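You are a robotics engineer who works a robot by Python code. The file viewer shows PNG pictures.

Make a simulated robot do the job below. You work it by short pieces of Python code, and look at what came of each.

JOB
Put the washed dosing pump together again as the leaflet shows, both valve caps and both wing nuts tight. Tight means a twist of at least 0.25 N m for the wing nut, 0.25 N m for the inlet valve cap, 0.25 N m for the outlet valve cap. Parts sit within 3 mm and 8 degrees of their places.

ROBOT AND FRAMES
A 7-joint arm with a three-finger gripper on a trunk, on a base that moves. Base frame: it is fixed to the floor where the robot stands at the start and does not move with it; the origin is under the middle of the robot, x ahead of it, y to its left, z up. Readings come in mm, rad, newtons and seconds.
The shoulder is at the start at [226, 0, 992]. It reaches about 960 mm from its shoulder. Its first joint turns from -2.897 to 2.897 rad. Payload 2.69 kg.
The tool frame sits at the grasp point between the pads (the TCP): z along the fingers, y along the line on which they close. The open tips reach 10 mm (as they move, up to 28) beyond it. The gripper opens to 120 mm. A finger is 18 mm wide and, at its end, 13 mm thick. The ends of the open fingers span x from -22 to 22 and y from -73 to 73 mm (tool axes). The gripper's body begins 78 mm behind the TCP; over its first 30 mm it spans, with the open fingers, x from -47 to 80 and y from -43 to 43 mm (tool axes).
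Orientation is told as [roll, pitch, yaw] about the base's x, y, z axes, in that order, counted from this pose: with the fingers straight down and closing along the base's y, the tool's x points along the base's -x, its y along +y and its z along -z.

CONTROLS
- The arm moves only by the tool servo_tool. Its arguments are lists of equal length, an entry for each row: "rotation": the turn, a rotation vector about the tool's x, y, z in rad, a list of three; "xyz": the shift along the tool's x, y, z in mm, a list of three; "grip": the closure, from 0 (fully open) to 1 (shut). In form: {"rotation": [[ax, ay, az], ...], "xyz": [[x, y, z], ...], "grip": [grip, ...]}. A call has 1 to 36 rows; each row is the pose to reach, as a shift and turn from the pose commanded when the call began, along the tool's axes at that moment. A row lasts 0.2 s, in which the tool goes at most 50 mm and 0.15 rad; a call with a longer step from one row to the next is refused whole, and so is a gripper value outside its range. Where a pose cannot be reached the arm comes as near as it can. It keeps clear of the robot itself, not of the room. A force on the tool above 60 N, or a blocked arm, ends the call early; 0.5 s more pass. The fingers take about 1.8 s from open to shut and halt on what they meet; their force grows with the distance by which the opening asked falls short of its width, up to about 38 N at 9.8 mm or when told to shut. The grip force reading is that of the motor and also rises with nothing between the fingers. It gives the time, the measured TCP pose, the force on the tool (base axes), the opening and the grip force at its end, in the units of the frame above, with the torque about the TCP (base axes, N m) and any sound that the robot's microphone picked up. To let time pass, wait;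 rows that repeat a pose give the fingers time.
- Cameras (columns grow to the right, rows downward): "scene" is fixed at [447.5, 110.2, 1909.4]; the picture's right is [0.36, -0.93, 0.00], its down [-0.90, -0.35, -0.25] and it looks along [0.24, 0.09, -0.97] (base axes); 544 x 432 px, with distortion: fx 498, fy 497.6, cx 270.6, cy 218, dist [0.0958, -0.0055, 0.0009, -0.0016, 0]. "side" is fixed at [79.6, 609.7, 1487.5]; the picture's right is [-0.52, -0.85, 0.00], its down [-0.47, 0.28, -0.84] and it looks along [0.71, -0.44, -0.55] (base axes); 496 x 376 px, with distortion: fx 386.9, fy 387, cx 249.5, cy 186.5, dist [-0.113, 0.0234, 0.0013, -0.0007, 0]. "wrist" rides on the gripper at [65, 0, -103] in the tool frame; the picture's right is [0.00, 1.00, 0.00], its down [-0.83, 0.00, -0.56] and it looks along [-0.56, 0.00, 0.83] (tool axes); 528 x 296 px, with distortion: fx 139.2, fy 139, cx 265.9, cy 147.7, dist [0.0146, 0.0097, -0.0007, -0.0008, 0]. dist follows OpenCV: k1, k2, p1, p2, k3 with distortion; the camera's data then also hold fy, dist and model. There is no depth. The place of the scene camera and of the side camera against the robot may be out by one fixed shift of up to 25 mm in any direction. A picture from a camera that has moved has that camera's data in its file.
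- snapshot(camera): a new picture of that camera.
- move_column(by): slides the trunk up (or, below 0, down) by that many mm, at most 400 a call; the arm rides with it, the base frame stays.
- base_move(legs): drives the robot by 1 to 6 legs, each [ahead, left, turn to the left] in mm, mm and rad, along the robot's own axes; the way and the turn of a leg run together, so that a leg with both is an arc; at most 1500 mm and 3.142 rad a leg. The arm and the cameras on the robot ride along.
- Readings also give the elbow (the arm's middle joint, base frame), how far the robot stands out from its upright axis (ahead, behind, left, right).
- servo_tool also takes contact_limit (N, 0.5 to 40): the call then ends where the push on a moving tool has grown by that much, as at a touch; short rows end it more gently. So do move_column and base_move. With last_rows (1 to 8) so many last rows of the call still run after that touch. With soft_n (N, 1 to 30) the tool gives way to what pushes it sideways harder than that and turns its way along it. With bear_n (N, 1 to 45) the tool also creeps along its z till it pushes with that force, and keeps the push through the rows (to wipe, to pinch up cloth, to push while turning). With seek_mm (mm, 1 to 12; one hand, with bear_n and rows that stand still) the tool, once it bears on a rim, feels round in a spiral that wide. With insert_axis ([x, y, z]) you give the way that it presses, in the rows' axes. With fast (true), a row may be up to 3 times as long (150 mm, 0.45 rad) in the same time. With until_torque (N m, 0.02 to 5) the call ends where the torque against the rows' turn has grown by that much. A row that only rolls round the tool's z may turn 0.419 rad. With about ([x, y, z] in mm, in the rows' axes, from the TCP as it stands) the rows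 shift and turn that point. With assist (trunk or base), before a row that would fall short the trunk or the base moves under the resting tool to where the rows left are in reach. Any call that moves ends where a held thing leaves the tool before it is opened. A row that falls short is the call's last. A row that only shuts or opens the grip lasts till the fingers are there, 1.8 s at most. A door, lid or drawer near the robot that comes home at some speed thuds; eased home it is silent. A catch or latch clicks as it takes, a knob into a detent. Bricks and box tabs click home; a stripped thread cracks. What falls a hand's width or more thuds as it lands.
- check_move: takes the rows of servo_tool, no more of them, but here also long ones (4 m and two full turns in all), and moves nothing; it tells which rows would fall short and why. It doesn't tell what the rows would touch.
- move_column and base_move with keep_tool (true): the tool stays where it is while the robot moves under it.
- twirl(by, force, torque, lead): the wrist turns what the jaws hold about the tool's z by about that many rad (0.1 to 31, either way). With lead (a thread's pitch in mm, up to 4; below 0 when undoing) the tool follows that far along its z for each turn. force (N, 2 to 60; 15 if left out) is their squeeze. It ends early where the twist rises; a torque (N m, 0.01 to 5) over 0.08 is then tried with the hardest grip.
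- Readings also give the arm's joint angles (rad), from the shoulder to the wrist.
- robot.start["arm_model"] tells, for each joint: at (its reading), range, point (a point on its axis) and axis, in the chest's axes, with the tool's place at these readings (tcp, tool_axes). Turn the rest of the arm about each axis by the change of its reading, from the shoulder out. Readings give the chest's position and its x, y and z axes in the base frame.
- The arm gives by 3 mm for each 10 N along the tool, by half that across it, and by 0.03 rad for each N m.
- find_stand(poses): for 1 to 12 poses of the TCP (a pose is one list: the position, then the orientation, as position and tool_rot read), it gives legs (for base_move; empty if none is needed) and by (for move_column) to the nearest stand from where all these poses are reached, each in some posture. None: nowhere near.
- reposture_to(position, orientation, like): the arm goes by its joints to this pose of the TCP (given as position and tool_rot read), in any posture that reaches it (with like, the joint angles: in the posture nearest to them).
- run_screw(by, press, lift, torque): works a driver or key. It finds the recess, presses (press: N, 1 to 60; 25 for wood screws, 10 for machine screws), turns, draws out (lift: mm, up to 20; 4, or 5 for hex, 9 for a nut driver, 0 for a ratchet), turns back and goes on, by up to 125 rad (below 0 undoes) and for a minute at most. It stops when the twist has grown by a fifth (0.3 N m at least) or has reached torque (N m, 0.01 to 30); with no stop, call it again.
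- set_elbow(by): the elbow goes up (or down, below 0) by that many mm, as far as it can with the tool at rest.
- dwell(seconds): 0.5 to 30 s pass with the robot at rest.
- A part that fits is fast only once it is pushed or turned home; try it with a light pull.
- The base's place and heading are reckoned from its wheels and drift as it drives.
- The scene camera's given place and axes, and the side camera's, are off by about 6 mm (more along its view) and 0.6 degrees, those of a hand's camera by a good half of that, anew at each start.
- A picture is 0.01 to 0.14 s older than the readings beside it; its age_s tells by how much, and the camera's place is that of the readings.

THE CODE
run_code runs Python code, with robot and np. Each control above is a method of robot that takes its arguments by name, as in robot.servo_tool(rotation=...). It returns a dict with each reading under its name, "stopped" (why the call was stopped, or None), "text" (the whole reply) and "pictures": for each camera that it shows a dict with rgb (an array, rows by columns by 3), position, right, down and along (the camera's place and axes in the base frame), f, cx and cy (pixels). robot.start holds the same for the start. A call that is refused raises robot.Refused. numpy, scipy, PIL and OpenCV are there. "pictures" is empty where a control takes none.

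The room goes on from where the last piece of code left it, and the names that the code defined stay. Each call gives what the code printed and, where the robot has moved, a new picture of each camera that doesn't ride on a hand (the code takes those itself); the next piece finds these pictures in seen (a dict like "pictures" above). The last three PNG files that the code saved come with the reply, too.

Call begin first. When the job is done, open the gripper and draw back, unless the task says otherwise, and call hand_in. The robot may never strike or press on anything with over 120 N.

Request:
begin()

```text
The code runs in /workdir/runs/start0.
time: 0.0
position: [631.2, -143.4, 999.4]
tool_rot: [0.002, -0.001, -0.001]
wrist_force: [-0.5, 0.0, -0.6]
wrist_torque: [0.0, -0.02, 0.02]
gripper_width: 119.9
gripper_force: 0.0
joint angles: [-0.644, 1.883, 1.155, 1.833, 1.145, 1.866, 1.822]
elbow: [513.0, 178.5, 1113.9]
trunk travel left (down, up): [-569.0, 44.0]
robot x, y, heading: [2.7, -0.4, 0.006]
stands out: [679.0, 306.0, 306.0, 306.0]
chest position: [126.9, -0.3, 991.8]
chest axes: [[1.0, 0.0, 0.0], [0.0, 1.0, 0.0], [0.0, 0.0, 1.0]]
at 0 s; pictures: scene, side
```

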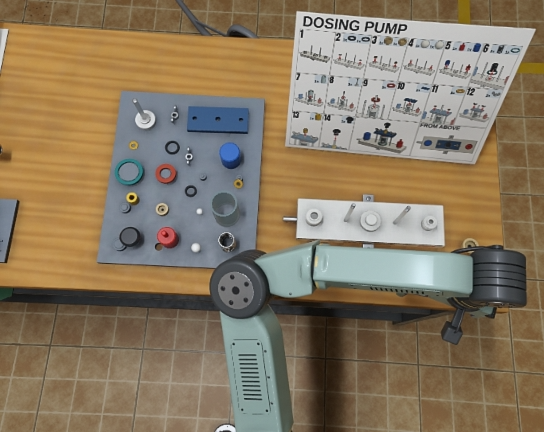

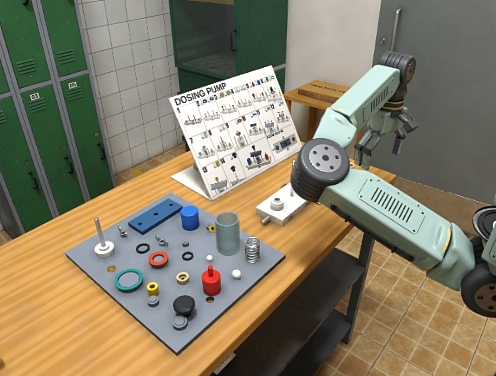

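```python
import cv2, json, os
from PIL import Image
print(robot.start.keys())
for k,v in robot.start.items():
    if k!='pictures': print(k, v)
for c,p in robot.start['pictures'].items():
    print(c,{k:v for k,v in p.items() if k!='rgb'})
def save(img,name,s=1,box=None):
    if box is not None:
        img=img[box[1]:box[3],box[0]:box[2]]
    im=cv2.resize(img,None,fx=s,fy=s,interpolation=cv2.INTER_CUBIC)
    Image.fromarray(im).save(name)
sc=robot.start['pictures']['scene']['rgb']
save(sc,'a.png',5,(280,0,544,175))
save(sc,'b.png',5,(90,80,280,280))
w=robot.snapshot(camera='wrist')
print({k:v for k,v in w['pictures']['wrist'].items() if k!='rgb'})
save(w['pictures']['wrist']['rgb'],'c.png',2)
```

```text
dict_keys(['stopped', 'text', 'time', 'position', 'tool_rot', 'wrist_force', 'wrist_torque', 'gripper_width', 'gripper_force', 'joint angles', 'elbow', 'trunk travel left (down, up)', 'robot x, y, heading', 'stands out', 'chest position', 'chest axes', 'pictures', 'arm_model'])
stopped None
text time: 0.0
position: [631.2, -143.4, 999.4]
tool_rot: [0.002, -0.001, -0.001]
wrist_force: [-0.5, 0.0, -0.6]
wrist_torque: [0.0, -0.02, 0.02]
gripper_width: 119.9
gripper_force: 0.0
joint angles: [-0.644, 1.883, 1.155, 1.833, 1.145, 1.866, 1.822]
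elbow: [513.0, 178.5, 1113.9]
trunk travel left (down, up): [-569.0, 44.0]
robot x, y, heading: [2.7, -0.4, 0.006]
stands out: [679.0, 306.0, 306.0, 306.0]
chest position: [126.9, -0.3, 991.8]
chest axes: [[1.0, 0.0, 0.0], [0.0, 1.0, 0.0], [0.0, 0.0, 1.0]]
time 0.0
position [631.2, -143.4, 999.4]
tool_rot [0.002, -0.001, -0.001]
wrist_force [-0.5, 0.0, -0.6]
wrist_torque [0.0, -0.02, 0.02]
gripper_width 119.9
gripper_force 0.0
joint angles [-0.644, 1.883, 1.155, 1.833, 1.145, 1.866, 1.822]
elbow [513.0, 178.5, 1113.9]
trunk travel left (down, up) [-569.0, 44.0]
robot x, y, heading [2.7, -0.4, 0.006]
stands out [679.0, 306.0, 306.0, 306.0]
chest position [126.9, -0.3, 991.8]
chest axes [[1.0, 0.0, 0.0], [0.0, 1.0, 0.0], [0.0, 0.0, 1.0]]
arm_model {'at': [-0.64368, 1.88286, 1.15576, 1.8319, 1.14441, 1.86663, 1.82265], 'range': [[-2.86234, 2.86234], [-1.15192, 2.16421], [-2.56563, 2.56563], [0.03491, 2.56563], [-2.86234, 2.86234], [-2.00713, 2.00713], [-3.00197, 3.00197]], 'point': [[100.0, 0.0, 100.0], [100.0, 0.0, 0.0], [182.2, 61.7, 33.2], [389.9, 177.2, 124.1], [447.4, 82.6, 171.6], [505.8, -144.2, 243.0], [505.8, -144.2, 173.0]], 'axis': [[0.0, 0.0, -1.0], [0.6001, -0.7999, 0.0], [0.7613, 0.5711, 0.3071], [0.4667, -0.1539, -0.8709], [0.2383, -0.9264, 0.2915], [0.9685, 0.2492, 0.0001], [0.0, 0.0001, -1.0]], 'slides': [False, False, False, False, False, False, False], 'tcp': [505.8, -144.2, 7.6], 'tool_axes': [[-1.0, 0.0, 0.0], [0.0, 1.0, 0.0001], [0.0, 0.0001, -1.0]]}
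scene {'position': array([ 447.5,  110.2, 1909.4]), 'right': array([ 0.3649, -0.931 ,  0.    ]), 'down': array([-0.9004, -0.3529, -0.2543]), 'along': array([ 0.2368,  0.0928, -0.9671]), 'f': 498.0, 'cx': 270.6, 'cy': 218.0, 'fy': 497.6, 'dist': array([ 0.0958, -0.0055,  0.0009, -0.0016,  0.    ]), 'model': 'radial', 'age_s': 0.084}
wrist {'position': array([ 568. , -145.6, 1101.9]), 'right': array([-5.7e-03,  1.0e+00,  7.0e-04]), 'down': array([0.8308, 0.0044, 0.5566]), 'along': array([ 0.5566,  0.0037, -0.8308]), 'f': 139.2, 'cx': 265.9, 'cy': 147.7, 'fy': 139.0, 'dist': array([ 0.0146,  0.0097, -0.0007, -0.0008,  0.    ]), 'model': 'radial', 'age_s': 0.064}
side {'position': array([  79.6,  609.7, 1487.5]), 'right': array([-0.5214, -0.8533,  0.    ]), 'down': array([-0.4661,  0.2848, -0.8377]), 'along': array([ 0.7148, -0.4367, -0.5462]), 'f': 386.9, 'cx': 249.5, 'cy': 186.5, 'fy': 387.0, 'dist': array([-0.113 ,  0.0234,  0.0013, -0.0007,  0.    ]), 'model': 'radial', 'age_s': 0.094}
{'position': array([ 568. , -145.6, 1101.9]), 'right': array([-5.7e-03,  1.0e+00,  7.0e-04]), 'down': array([0.8308, 0.0044, 0.5566]), 'along': array([ 0.5566,  0.0037, -0.8308]), 'f': 139.2, 'cx': 265.9, 'cy': 147.7, 'fy': 139.0, 'dist': array([ 0.0146,  0.0097, -0.0007, -0.0008,  0.    ]), 'model': 'radial', 'age_s': 0.064}
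at 0 s; pictures: a.png, b.png, c.png
```

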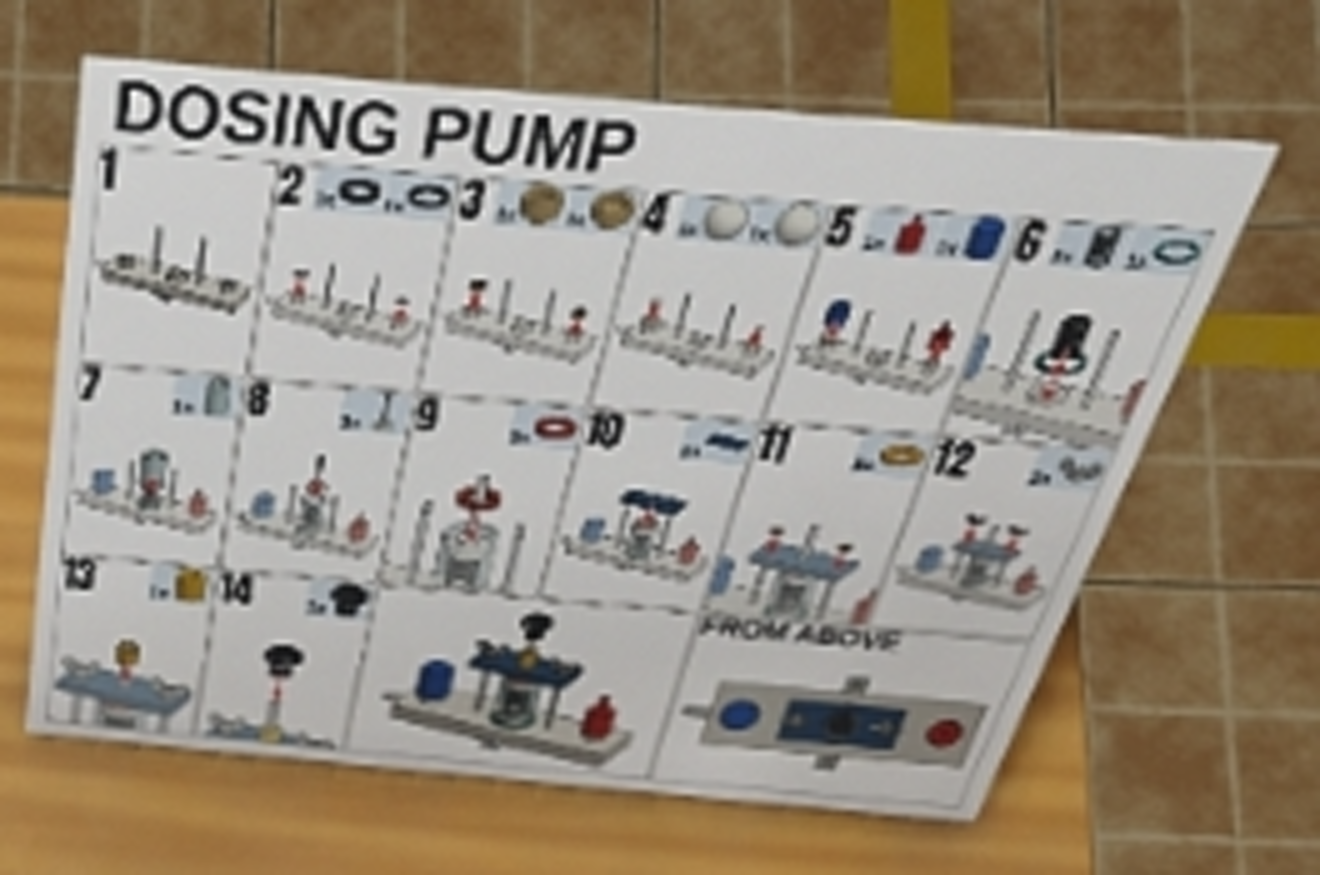

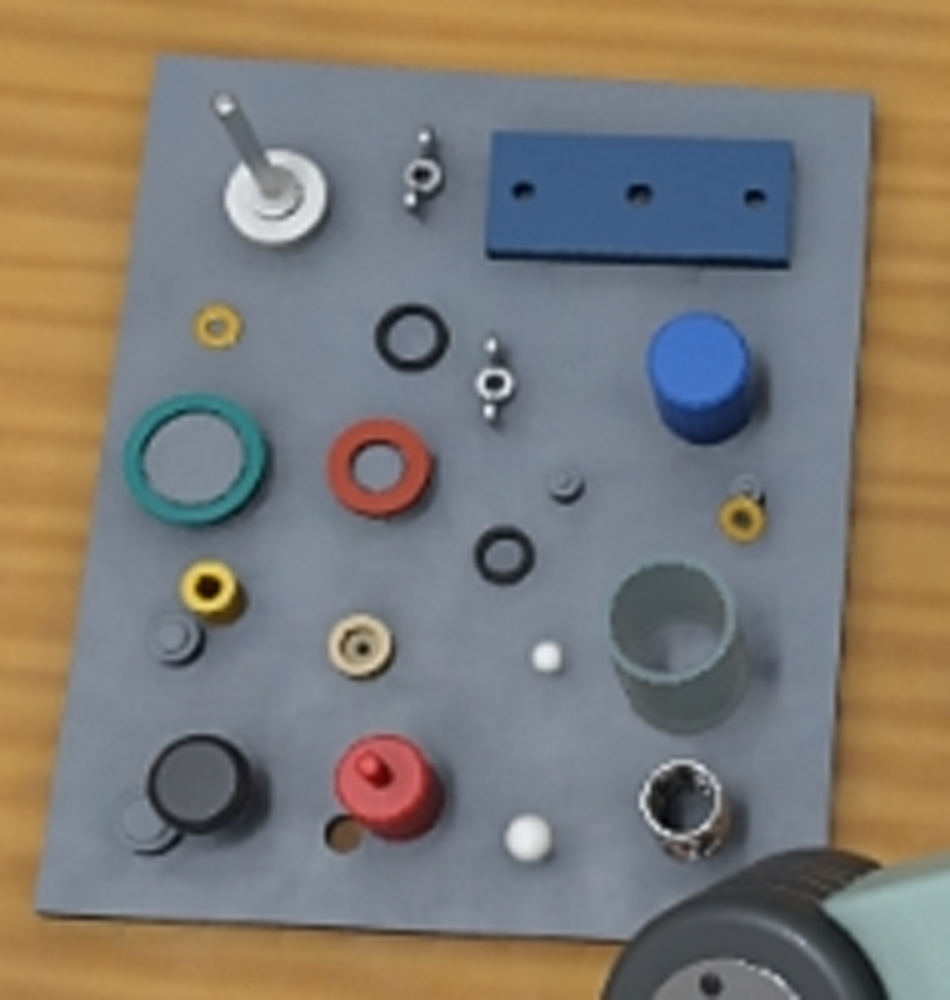

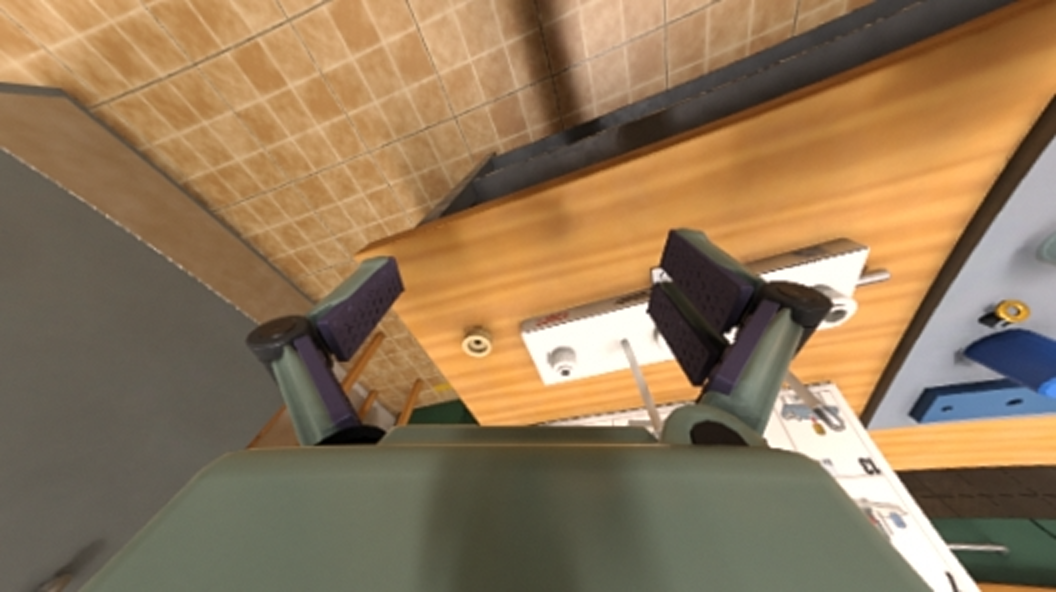

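```python
from scipy.spatial.transform import Rotation as Rot
from scipy.optimize import least_squares
np.set_printoptions(precision=2,suppress=True,linewidth=160)
R0=np.diag([-1.,1.,-1.])
def rpy2R(r): return Rot.from_euler('xyz',r).as_matrix()@R0
def R2rpy(R): return Rot.from_matrix(R@R0.T).as_euler('xyz')
def K_of(c): return np.array([[c['f'],0,c['cx']],[0,c['fy'],c['cy']],[0,0,1.]])
def Rc_of(c): 
    M=np.array([c['right'],c['down'],c['along']],float)
    u,s,vt=np.linalg.svd(M); return u@vt
def proj(c,P):
    P=np.atleast_2d(np.array(P,float))
    q=(P-c['position'])@Rc_of(c).T
    uv,_=cv2.projectPoints(q.reshape(-1,1,3),np.zeros(3),np.zeros(3),K_of(c),np.array(c['dist'],float))
    return uv.reshape(-1,2)
def ray(c,uv):
    uv=np.array(uv,float).reshape(-1,1,2)
    n=cv2.undistortPointsIter(uv,K_of(c),np.array(c['dist'],float),None,None,(cv2.TERM_CRITERIA_COUNT|cv2.TERM_CRITERIA_EPS,50,1e-9)).reshape(-1,2)
    d=np.c_[n,np.ones(len(n))]@Rc_of(c)
    return d/np.linalg.norm(d,axis=1)[:,None]
def onz(c,uv,z):
    d=ray(c,uv); t=(z-c['position'][2])/d[:,2]
    r=c['position']+d*t[:,None]
    return r[0] if len(r)==1 else r
def tri(obs):
    A=np.zeros((3,3));b=np.zeros(3)
    for c,uv in obs:
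        d=ray(c,uv)[0]; M=np.eye(3)-np.outer(d,d); A+=M;b+=M@c['position']
    P=np.linalg.solve(A,b)
    return P,[np.round(proj(c,P)[0]-uv,1) for c,uv in obs]
S0=robot.start['pictures']['scene']; D0=robot.start['pictures']['side']
for n,a,b in [('mat far-left',(121,91),(65,252)),('mat near-left',(97.5,262),(178,354)),('leaf top-left',(296.5,11),(168,96)),('leaf top-right',(535.5,29),(271,65)),('leaf bot-left',(285.5,146),(212,198)),('ball',(195.3,247.3),(236.5,274)),('rod top',(134.5,100.5),(97,219)),('blue top',(229.5,152),(189,210))]:
    print(n,*tri([(S0,a),(D0,b)]))
save(D0['rgb'],'a.png',5,(55,170,315,365))
save(S0['rgb'],'b.png',5,(275,180,500,265))
```

```text
mat far-left [854.13 633.97 881.99] [array([-1.2, -1.4]), array([1.6, 0.6])]
mat near-left [482.96 509.41 876.33] [array([-0.3, -0.5]), array([0.7, 0.2])]
leaf top-left [1010.17  284.31 1138.13] [array([-1.6, -2.9]), array([1.9, 0.9])]
leaf top-right [1120.35 -114.02 1135.79] [array([-1.1, -2.5]), array([1.3, 0.5])]
leaf bot-left [867.52 242.08 884.55] [array([-1.1, -2.2]), array([1.9, 0.7])]
ball [582.52 331.64 893.81] [array([-0.5, -1. ]), array([1.1, 0.4])]
rod top [806.62 550.08 977.71] [array([-0.8, -1. ]), array([1.1, 0.4])]
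blue top [792.49 340.56 929.85] [array([-1. , -1.8]), array([1.7, 0.6])]
at 0 s; pictures: a.png, b.png
```

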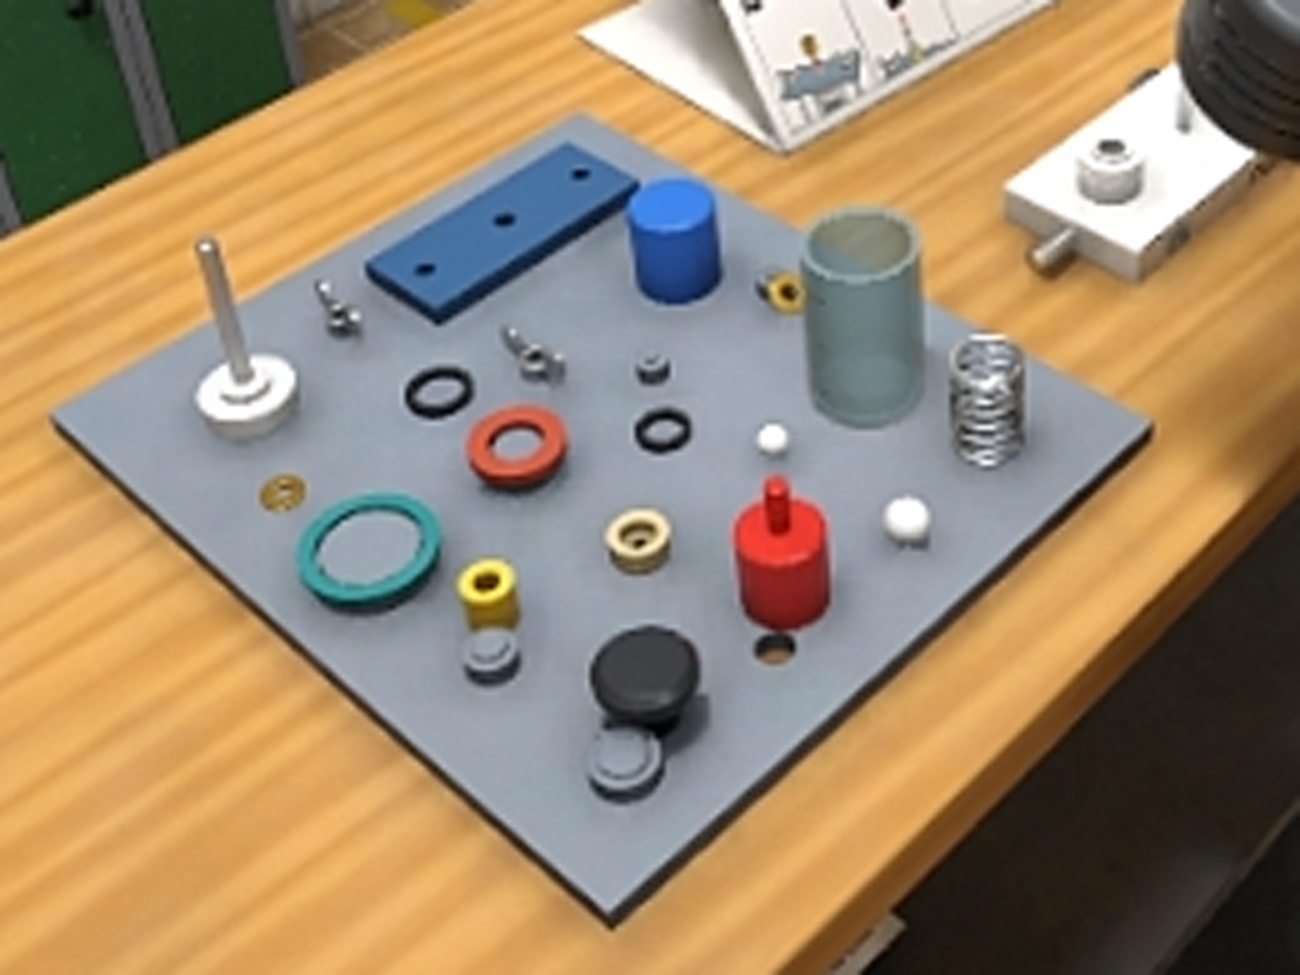

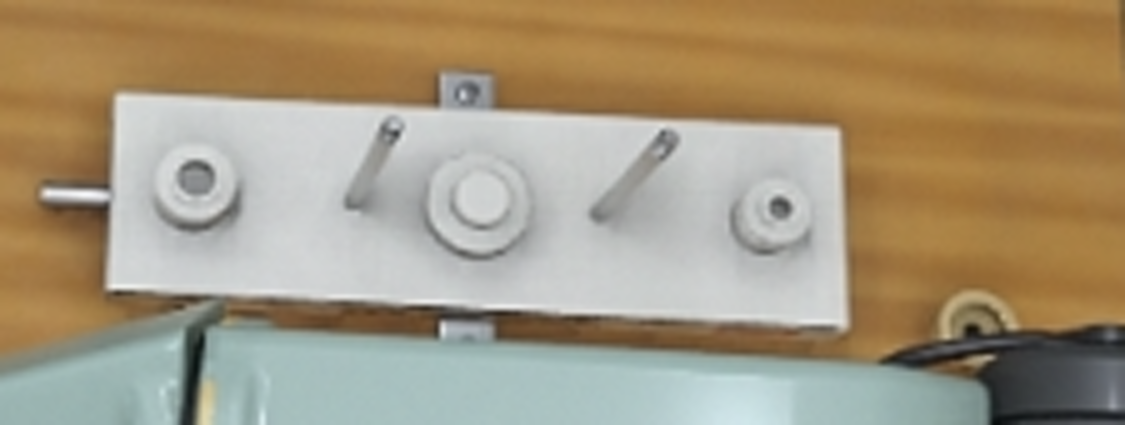

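```python
import time
class St: pass
S=St(); S.r=robot.start; S.g=0.0
def upd(r):
    S.r=r; return r
def P(): return np.array(S.r['position'],float)
def RR(): return rpy2R(S.r['tool_rot'])
def show(r=None,tag=''):
    r=r or S.r
    print(tag,'t',r['time'],'p',r['position'],'rot',r['tool_rot'],'F',r['wrist_force'],'T',r['wrist_torque'],'w',r['gripper_width'],'gf',r['gripper_force'],'stop',r['stopped'])
    known=('time','position','tool_rot','wrist_force','wrist_torque','gripper_width','gripper_force','joint angles','elbow','trunk travel','robot x','stands out','chest')
    for l in r['text'].split('\n'):
        if not l.startswith(known): print('   |',l)
def rows_to(p,R,step=35,rstep=0.12,ease=True):
    p0=P();Rc=RR()
    d=Rc.T@(np.array(p,float)-p0); rv=Rot.from_matrix(Rc.T@R).as_rotvec()
    n=int(max(1,np.ceil(np.linalg.norm(d)/step),np.ceil(np.linalg.norm(rv)/rstep)))
    if ease and n>=2:
        m=int(np.ceil(n*1.35))+1
        s=np.linspace(0,1,m+1)[1:]; s=0.55*(0.5-0.5*np.cos(np.pi*s))+0.45*s
    else: s=np.linspace(0,1,n+1)[1:]
    return [list(map(float,d*t)) for t in s],[list(map(float,rv*t)) for t in s]
def go(p=None,R=None,g=None,step=35,rstep=0.12,fix=0,ease=True,**kw):
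    if p is None: p=P()
    if R is None: R=RR()
    R=np.array(R,float)
    if R.shape==(3,): R=rpy2R(R)
    if g is not None: S.g=float(g)
    while True:
        xyz,rot=rows_to(p,R,step,rstep,ease)
        more=len(xyz)>36
        r=upd(robot.servo_tool(rotation=rot[:36],xyz=xyz[:36],grip=[S.g]*len(xyz[:36]),**kw))
        if r['stopped']: print('STOP:',r['stopped']); return r
        if not more: break
    for i in range(fix):
        e=np.linalg.norm(P()-p); a=np.linalg.norm(Rot.from_matrix(RR().T@R).as_rotvec())
        if e<0.25 and a<0.003: break
        xyz,rot=rows_to(p,R,step,rstep,False)
        r=upd(robot.servo_tool(rotation=rot,xyz=xyz,grip=[S.g]*len(xyz),**kw))
        if r['stopped']: print('STOP:',r['stopped']); return r
    e=np.linalg.norm(P()-p)
    if e>3: print('WARN pos err',P()-p); show()
    return r
def chk(p,R):
    R=np.array(R,float)
    if R.shape==(3,): R=rpy2R(R)
    xyz,rot=rows_to(p,R,200,0.5,False)
    r=robot.check_move(rotation=rot,xyz=xyz,grip=[S.g]*len(xyz)); return r['text']
def grip(g,n=1):
    S.g=float(g)
    return upd(robot.servo_tool(rotation=[[0,0,0]]*n,xyz=[[0,0,0]]*n,grip=[S.g]*n))
PICS={}
def snap(name=None,cam='wrist'):
    r=robot.snapshot(camera=cam); c=dict(r['pictures'][cam]); c['tcp']=P(); c['R']=RR(); c['w']=S.r['gripper_width']
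    if name: PICS[name]=c
    return c
show(go([631,-143,1120],[0,0,0]))
print(S.r['text'])
c=snap('w1'); save(c['rgb'],'a.png',2.5)
```

```text
 t 1.8 p [631.0, -143.6, 1121.8] rot [0.002, 0.001, -0.001] F [0.2, -0.4, -0.3] T [0.0, -0.01, 0.03] w 119.9 gf 0.1 stop None
   | joints allow a turn about the tool's z of: [1.047, -4.887]
time: 1.8
position: [631.0, -143.6, 1121.8]
tool_rot: [0.002, 0.001, -0.001]
wrist_force: [0.2, -0.4, -0.3]
wrist_torque: [0.0, -0.01, 0.03]
gripper_width: 119.9
gripper_force: 0.1
joint angles: [-0.592, 2.084, 1.065, 1.552, 1.004, 2.018, 1.915]
elbow: [495.9, 145.9, 1186.5]
joints allow a turn about the tool's z of: [1.047, -4.887]
trunk travel left (down, up): [-569.0, 44.0]
robot x, y, heading: [2.7, -0.4, 0.006]
stands out: [678.0, 306.0, 306.0, 306.0]
chest position: [125.9, -0.4, 993.3]
chest axes: [[1.0, 0.0, 0.0001], [0.0, 1.0, 0.0], [-0.0001, 0.0, 1.0]]
at 2 s; pictures: scene, side, a.png
```

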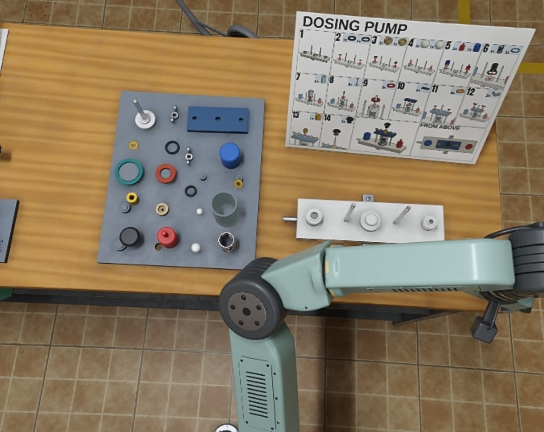

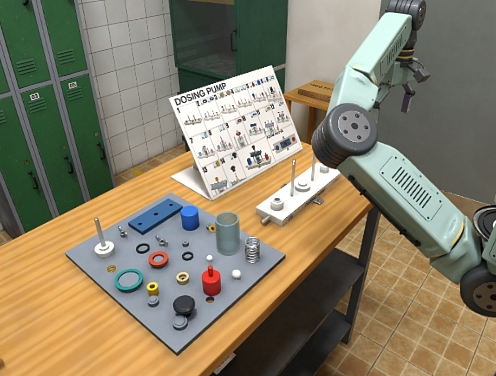

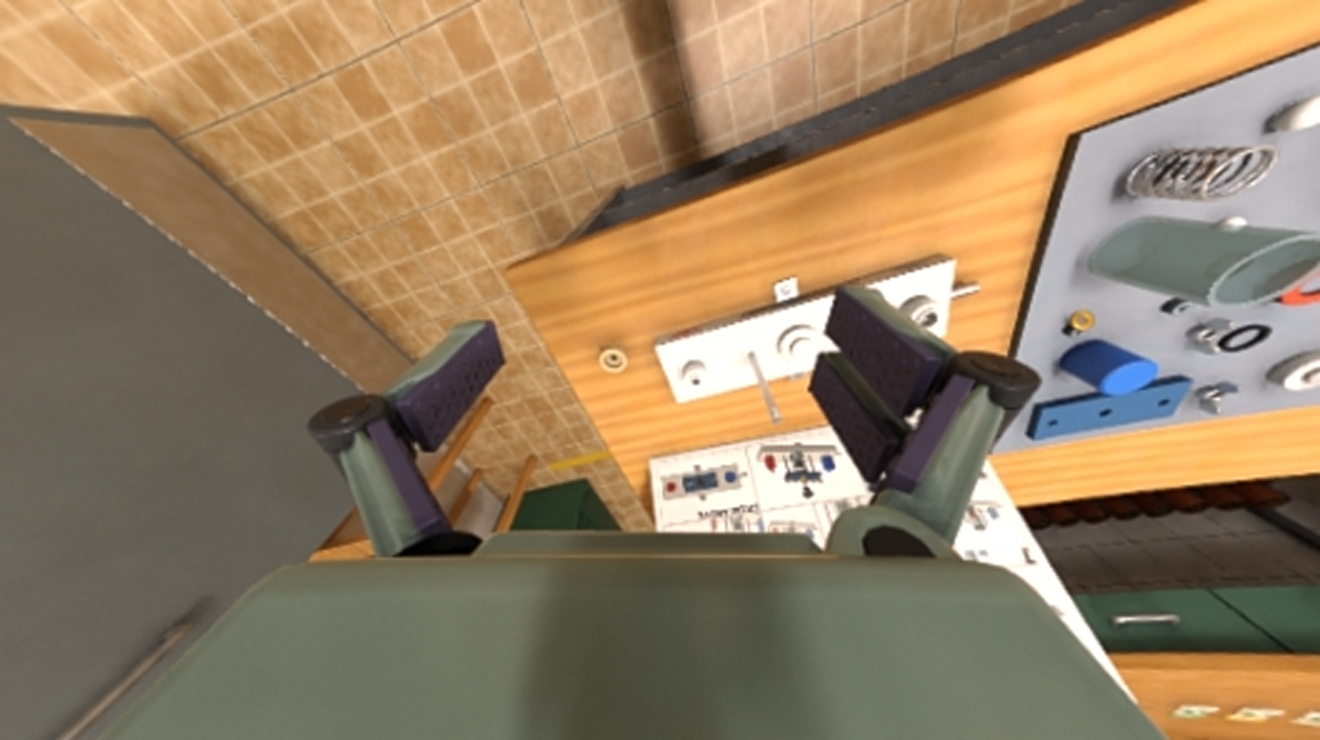

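```python
LTL=np.array([1010.2,284.3,1138.1]);LTR=np.array([1120.4,-114,1135.8]);LBL=np.array([867.5,242,884.5])
lu=(LTR-LTL);LW=np.linalg.norm(lu);lu/=LW
lv=(LBL-LTL);lv-=lu*(lv@lu);LH=np.linalg.norm(lv);lv/=LH
ln=np.cross(lv,lu); print(LW,LH,lu,lv,ln)
tgt=LTL+lu*LW/2+lv*LH*0.45+ln*150
print(tgt); print(chk(tgt,[0,-0.7,0.27]))
```

```text
413.2701537735335 294.0212621501557 [ 0.27 -0.96 -0.01] [-0.49 -0.13 -0.86] [-0.83 -0.23  0.51]
[ 876.02   33.   1098.76]
every row is in reach
at 2 s; pictures: scene, side
```

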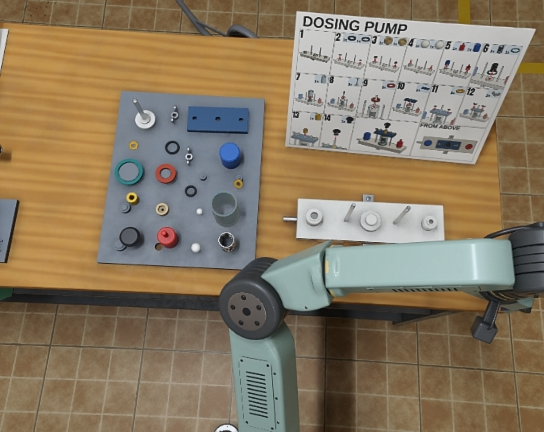

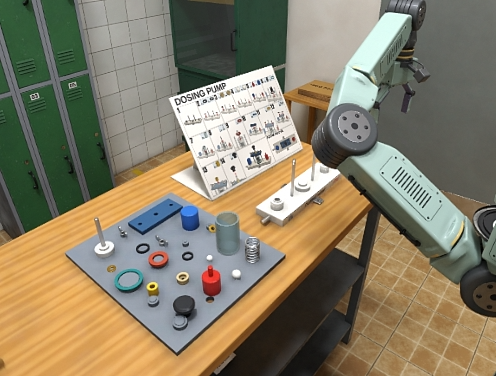

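```python
show(go(tgt,[0,-0.7,0.27]))
print(S.r['elbow'],S.r['joint angles'])
c=snap('l0')
def rot180(im): return np.ascontiguousarray(im[::-1,::-1])
im=c['rgb'].copy()
save(rot180(im),'a.png',2.5)
print(proj(c,[LTL,LTR,LBL,LBL+LTR-LTL]))
```

```text
t 5.1 p [875.0, 33.8, 1096.2] rot [-0.005, -0.694, 0.271] F [0.0, -0.2, 0.2] T [0.02, -0.02, 0.02] w 119.9 gf 0.1 stop None
   | joints allow a turn about the tool's z of: [0.873, -5.411]
[481.7, 215.6, 1131.7] [-0.798, 1.943, 1.204, 1.48, 1.81, 1.574, 2.168]
[[362.64 191.68]
 [167.46 189.76]
 [396.49  25.02]
 [130.99  21.16]]
at 5 s; pictures: scene, side, a.png
```

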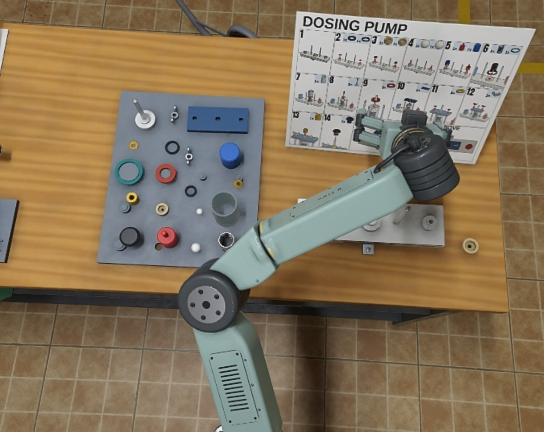

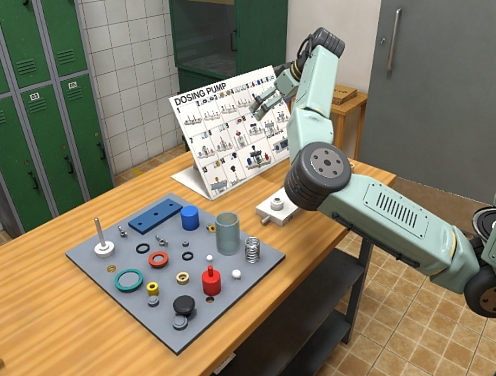

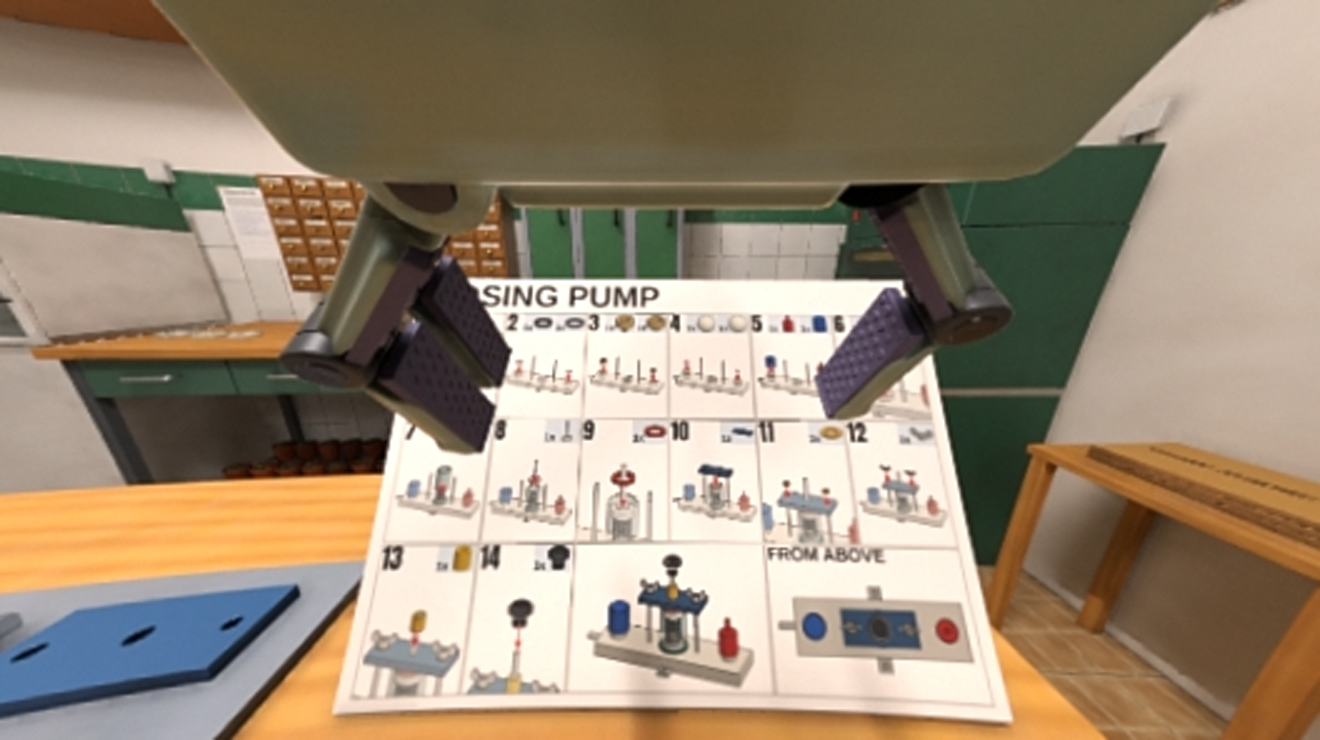

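```python
def lrect(c,u0,v0,u1,v1,s=4,off=np.zeros(3)):
    uu,vv=np.meshgrid(np.arange(u0,u1,1/s),np.arange(v0,v1,1/s))
    Pw=LTL+off+uu[...,None]*lu+vv[...,None]*lv
    q=proj(c,Pw.reshape(-1,3)).reshape(uu.shape+(2,)).astype(np.float32)
    return cv2.remap(c['rgb'],q[...,0],q[...,1],cv2.INTER_CUBIC)
t=LTL+lu*LW*0.35+lv*LH*0.2+ln*70
print(t,chk(t,[0,-0.7,0.27]))
show(go(t,[0,-0.7,0.27]))
c=snap('l1'); save(rot180(c['rgb']),'a.png',2.5)
```

```text
[ 961.88  120.94 1122.01] every row is in reach
 t 7.0 p [963.9, 122.0, 1122.0] rot [-0.004, -0.701, 0.271] F [-0.5, -0.8, -0.5] T [0.02, -0.04, 0.04] w 119.9 gf 0.1 stop None
   | joints allow a turn about the tool's z of: [0.349, -5.76]
at 7 s; pictures: scene, side, a.png
```

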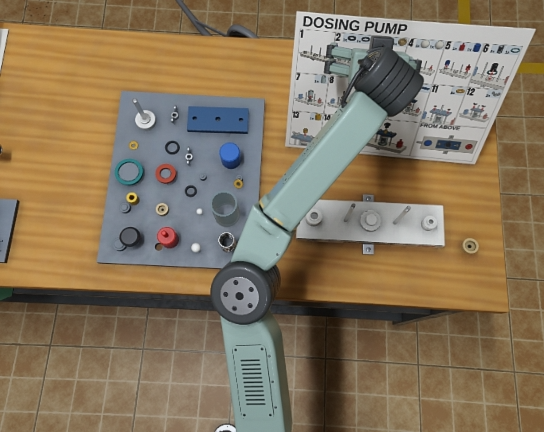

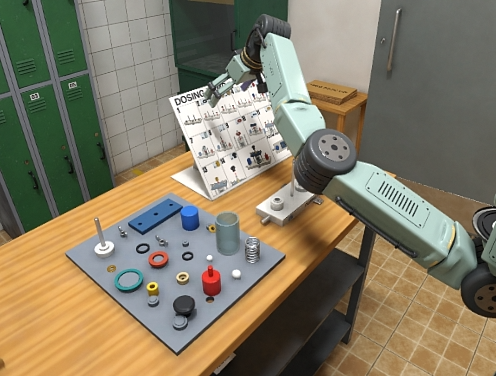

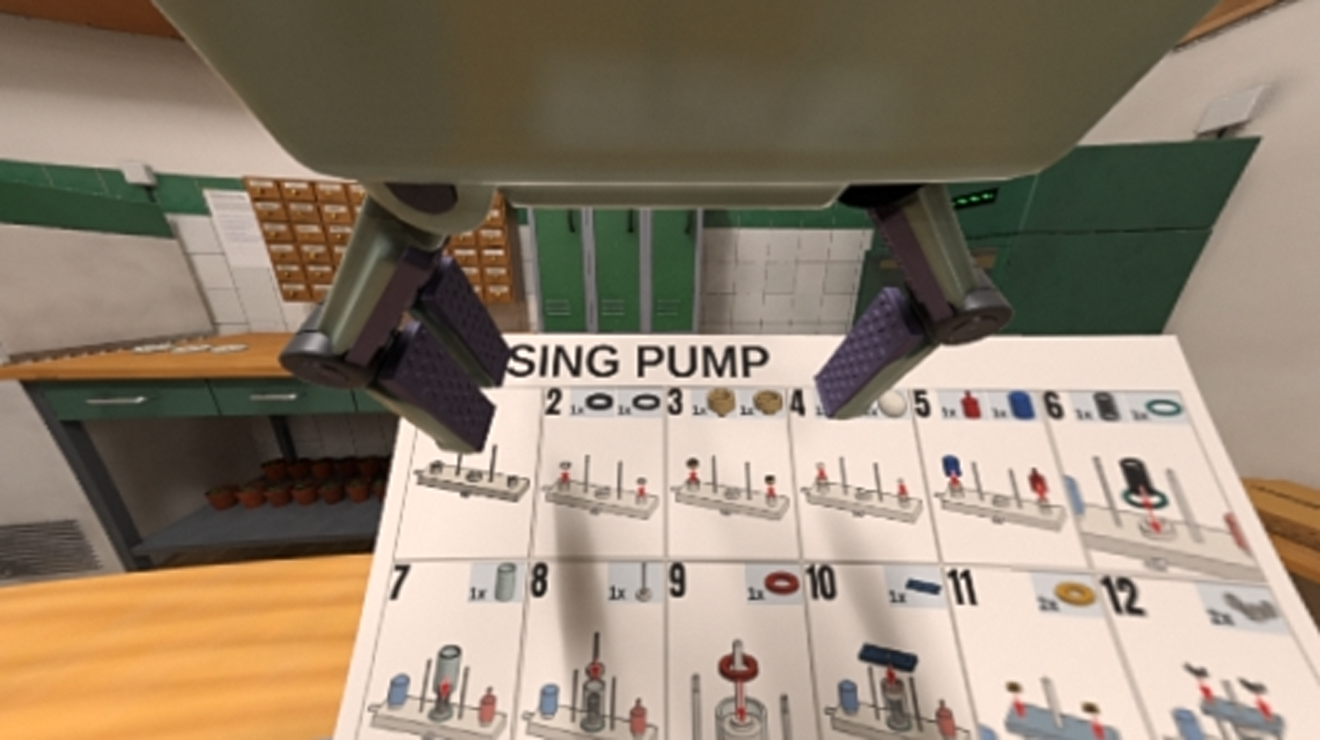

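```python
def un(x,y,s=2.5): return (527-((x+0.5)/s-0.5),295-((y+0.5)/s-0.5))
for a,b in [((513,323),(553,402)),((857,432),(1122,597)),((588,432),(678,583)),((680,432),(820,584)),((757,324),(922,404)),((499,432),(540,583))]:
    Pq,e=tri([(PICS['l0'],un(*a)),(PICS['l1'],un(*b))])
    print(Pq,e,'uvn',np.array([(Pq-LTL)@lu,(Pq-LTL)@lv,(Pq-LTL)@ln]))
```

```text
[1007.43  189.74 1088.48] [array([ 0.2, -0.1]), array([-0.2,  0.1])] uvn [90.67 56.48 -0.81]
[1039.6   -81.35 1012.39] [array([ 0.3, -0.3]), array([-0.5,  0.5])] uvn [360.94 141.7   -2.96]
[ 983.33  114.38 1012.56] [array([-0.1,  0.1]), array([ 0.2, -0.2])] uvn [157.3  143.56  -1.68]
[1004.27   47.96 1011.22] [array([ 0.2, -0.2]), array([-0.3,  0.3])] uvn [226.91 143.13  -4.3 ]
[1063.56   -2.68 1087.96] [array([ 0.1, -0.2]), array([-0.2,  0.3])] uvn [291.09  54.55  -2.91]
[ 964.89  178.38 1012.77] [array([-0.5,  0.1]), array([ 0.7, -0.4])] uvn [ 90.7  144.06  -1.16]
at 7 s; pictures: none, as the robot has not moved
```

```python
def leafpose(u,v,pitch,d):
    R=rpy2R([0,pitch,0.27])
    # TCP at d from plane, chosen so that the ray 35 deg above picture centre hits (u,v)
    a=np.radians(34-33)
    dirt=R@np.array([-np.sin(a),0,np.cos(a)])
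    camoff=R@np.array([65,0,-103.])
    X=LTL+lu*u+lv*v
    h=d+camoff@ln
    cam=X-dirt*h/(-(dirt@ln))
    return cam-camoff,R
for u in (140,):
    p,R=leafpose(u,85,-1.3,42); print(p,chk(p,R))
    # direction -: shift so target lies below the fingers
p,R=leafpose(150,65,-1.3,42)
show(go(p,R)); print(S.r['elbow'])
c=snap('l2'); save(rot180(c['rgb']),'a.png',2.5)
save(lrect(c,70,35,240,135,7),'b.png')
```

```text
[ 997.27  135.89 1131.62] every row is in reach
 t 9.0 p [1009.9, 127.4, 1149.7] rot [0.01, -1.299, 0.268] F [0.7, -0.1, 0.5] T [0.0, -0.02, -0.04] w 119.9 gf 0.1 stop None
   | joints allow a turn about the tool's z of: [1.047, -5.585]
[482.9, 224.3, 1103.2]
at 9 s; pictures: scene, side, a.png, b.png
```

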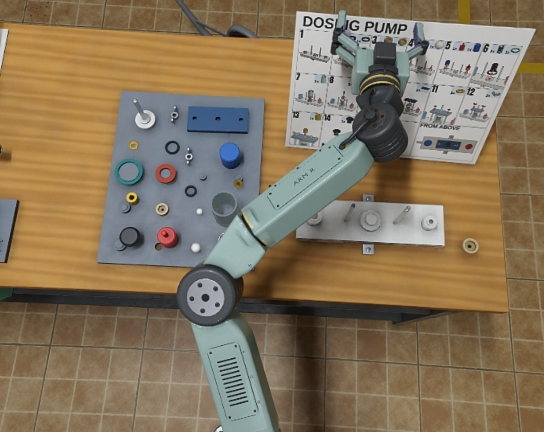

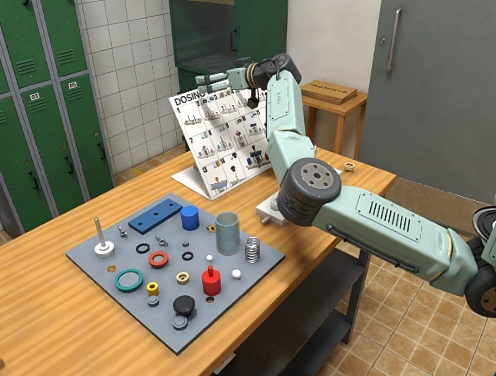

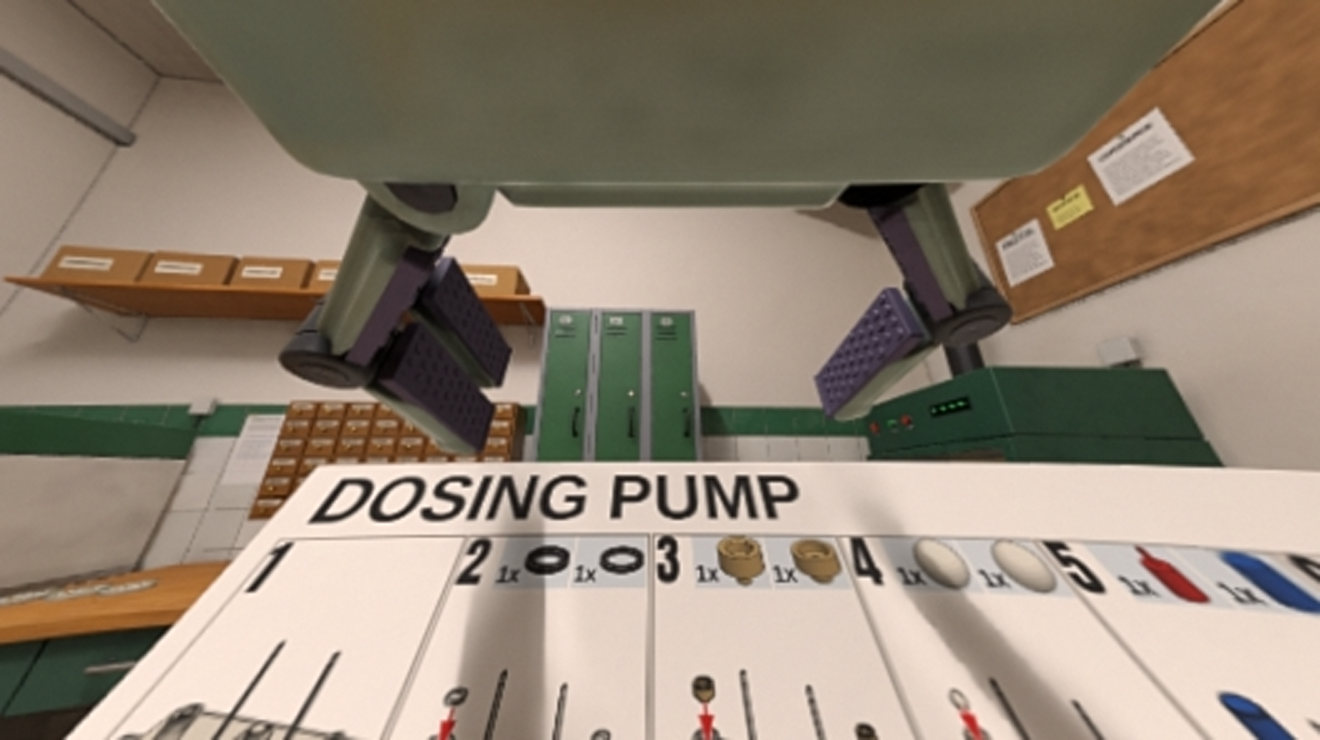

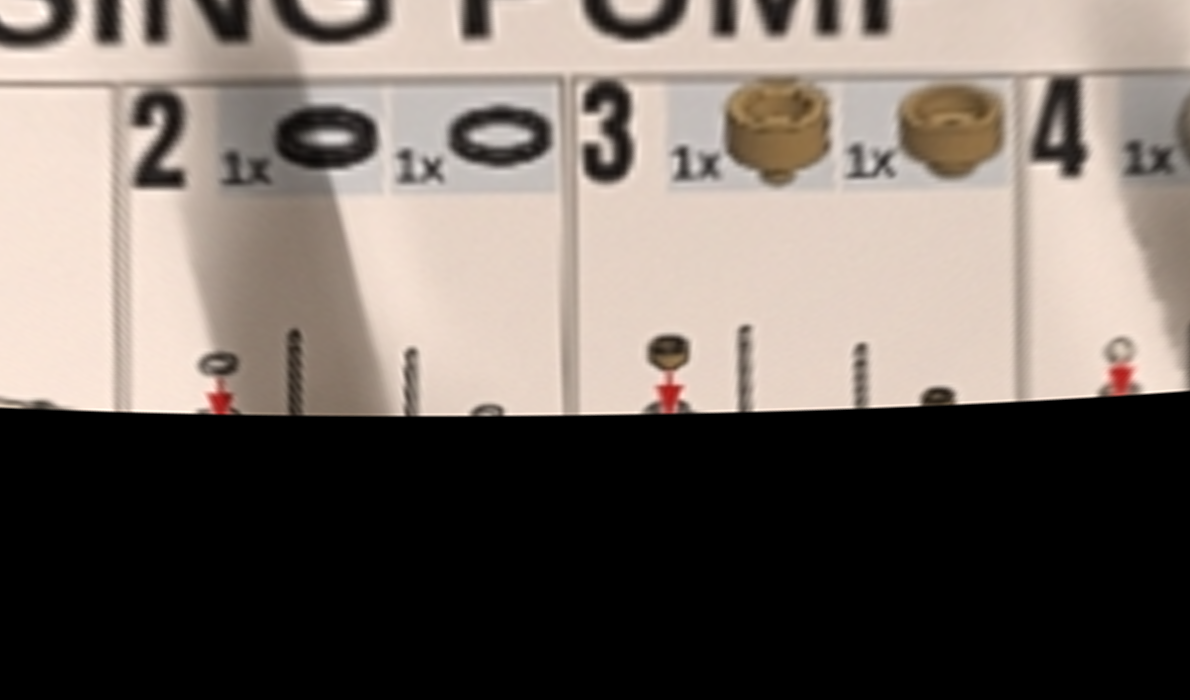

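```python
ims=[]
for i,(u,v) in enumerate([(125,105),(260,105),(365,105)]):
    p,R=leafpose(u,v,-1.3,42)
    print(chk(p,R))
    go(p,R); print(P(),S.r['wrist_force'],S.r['elbow'])
    c=snap('lt%d'%i)
save(lrect(PICS['lt0'],15,42,225,135,7),'a.png')
save(lrect(PICS['lt1'],150,42,350,135,7),'b.png')
save(lrect(PICS['lt2'],280,42,420,135,9),'c.png')
```

```text
every row is in reach
[ 982.1  147.1 1115.7] [0.1, 0.4, 0.5] [459.6, 262.1, 1084.2]
every row is in reach
[1019.8   17.4 1113.4] [0.8, 0.4, -0.5] [524.2, 174.2, 1092.9]
every row is in reach
[1046.9  -82.2 1112.8] [0.4, 0.5, 0.0] [559.7, 89.6, 1091.6]
at 14 s; pictures: scene, side, a.png, b.png, c.png
```

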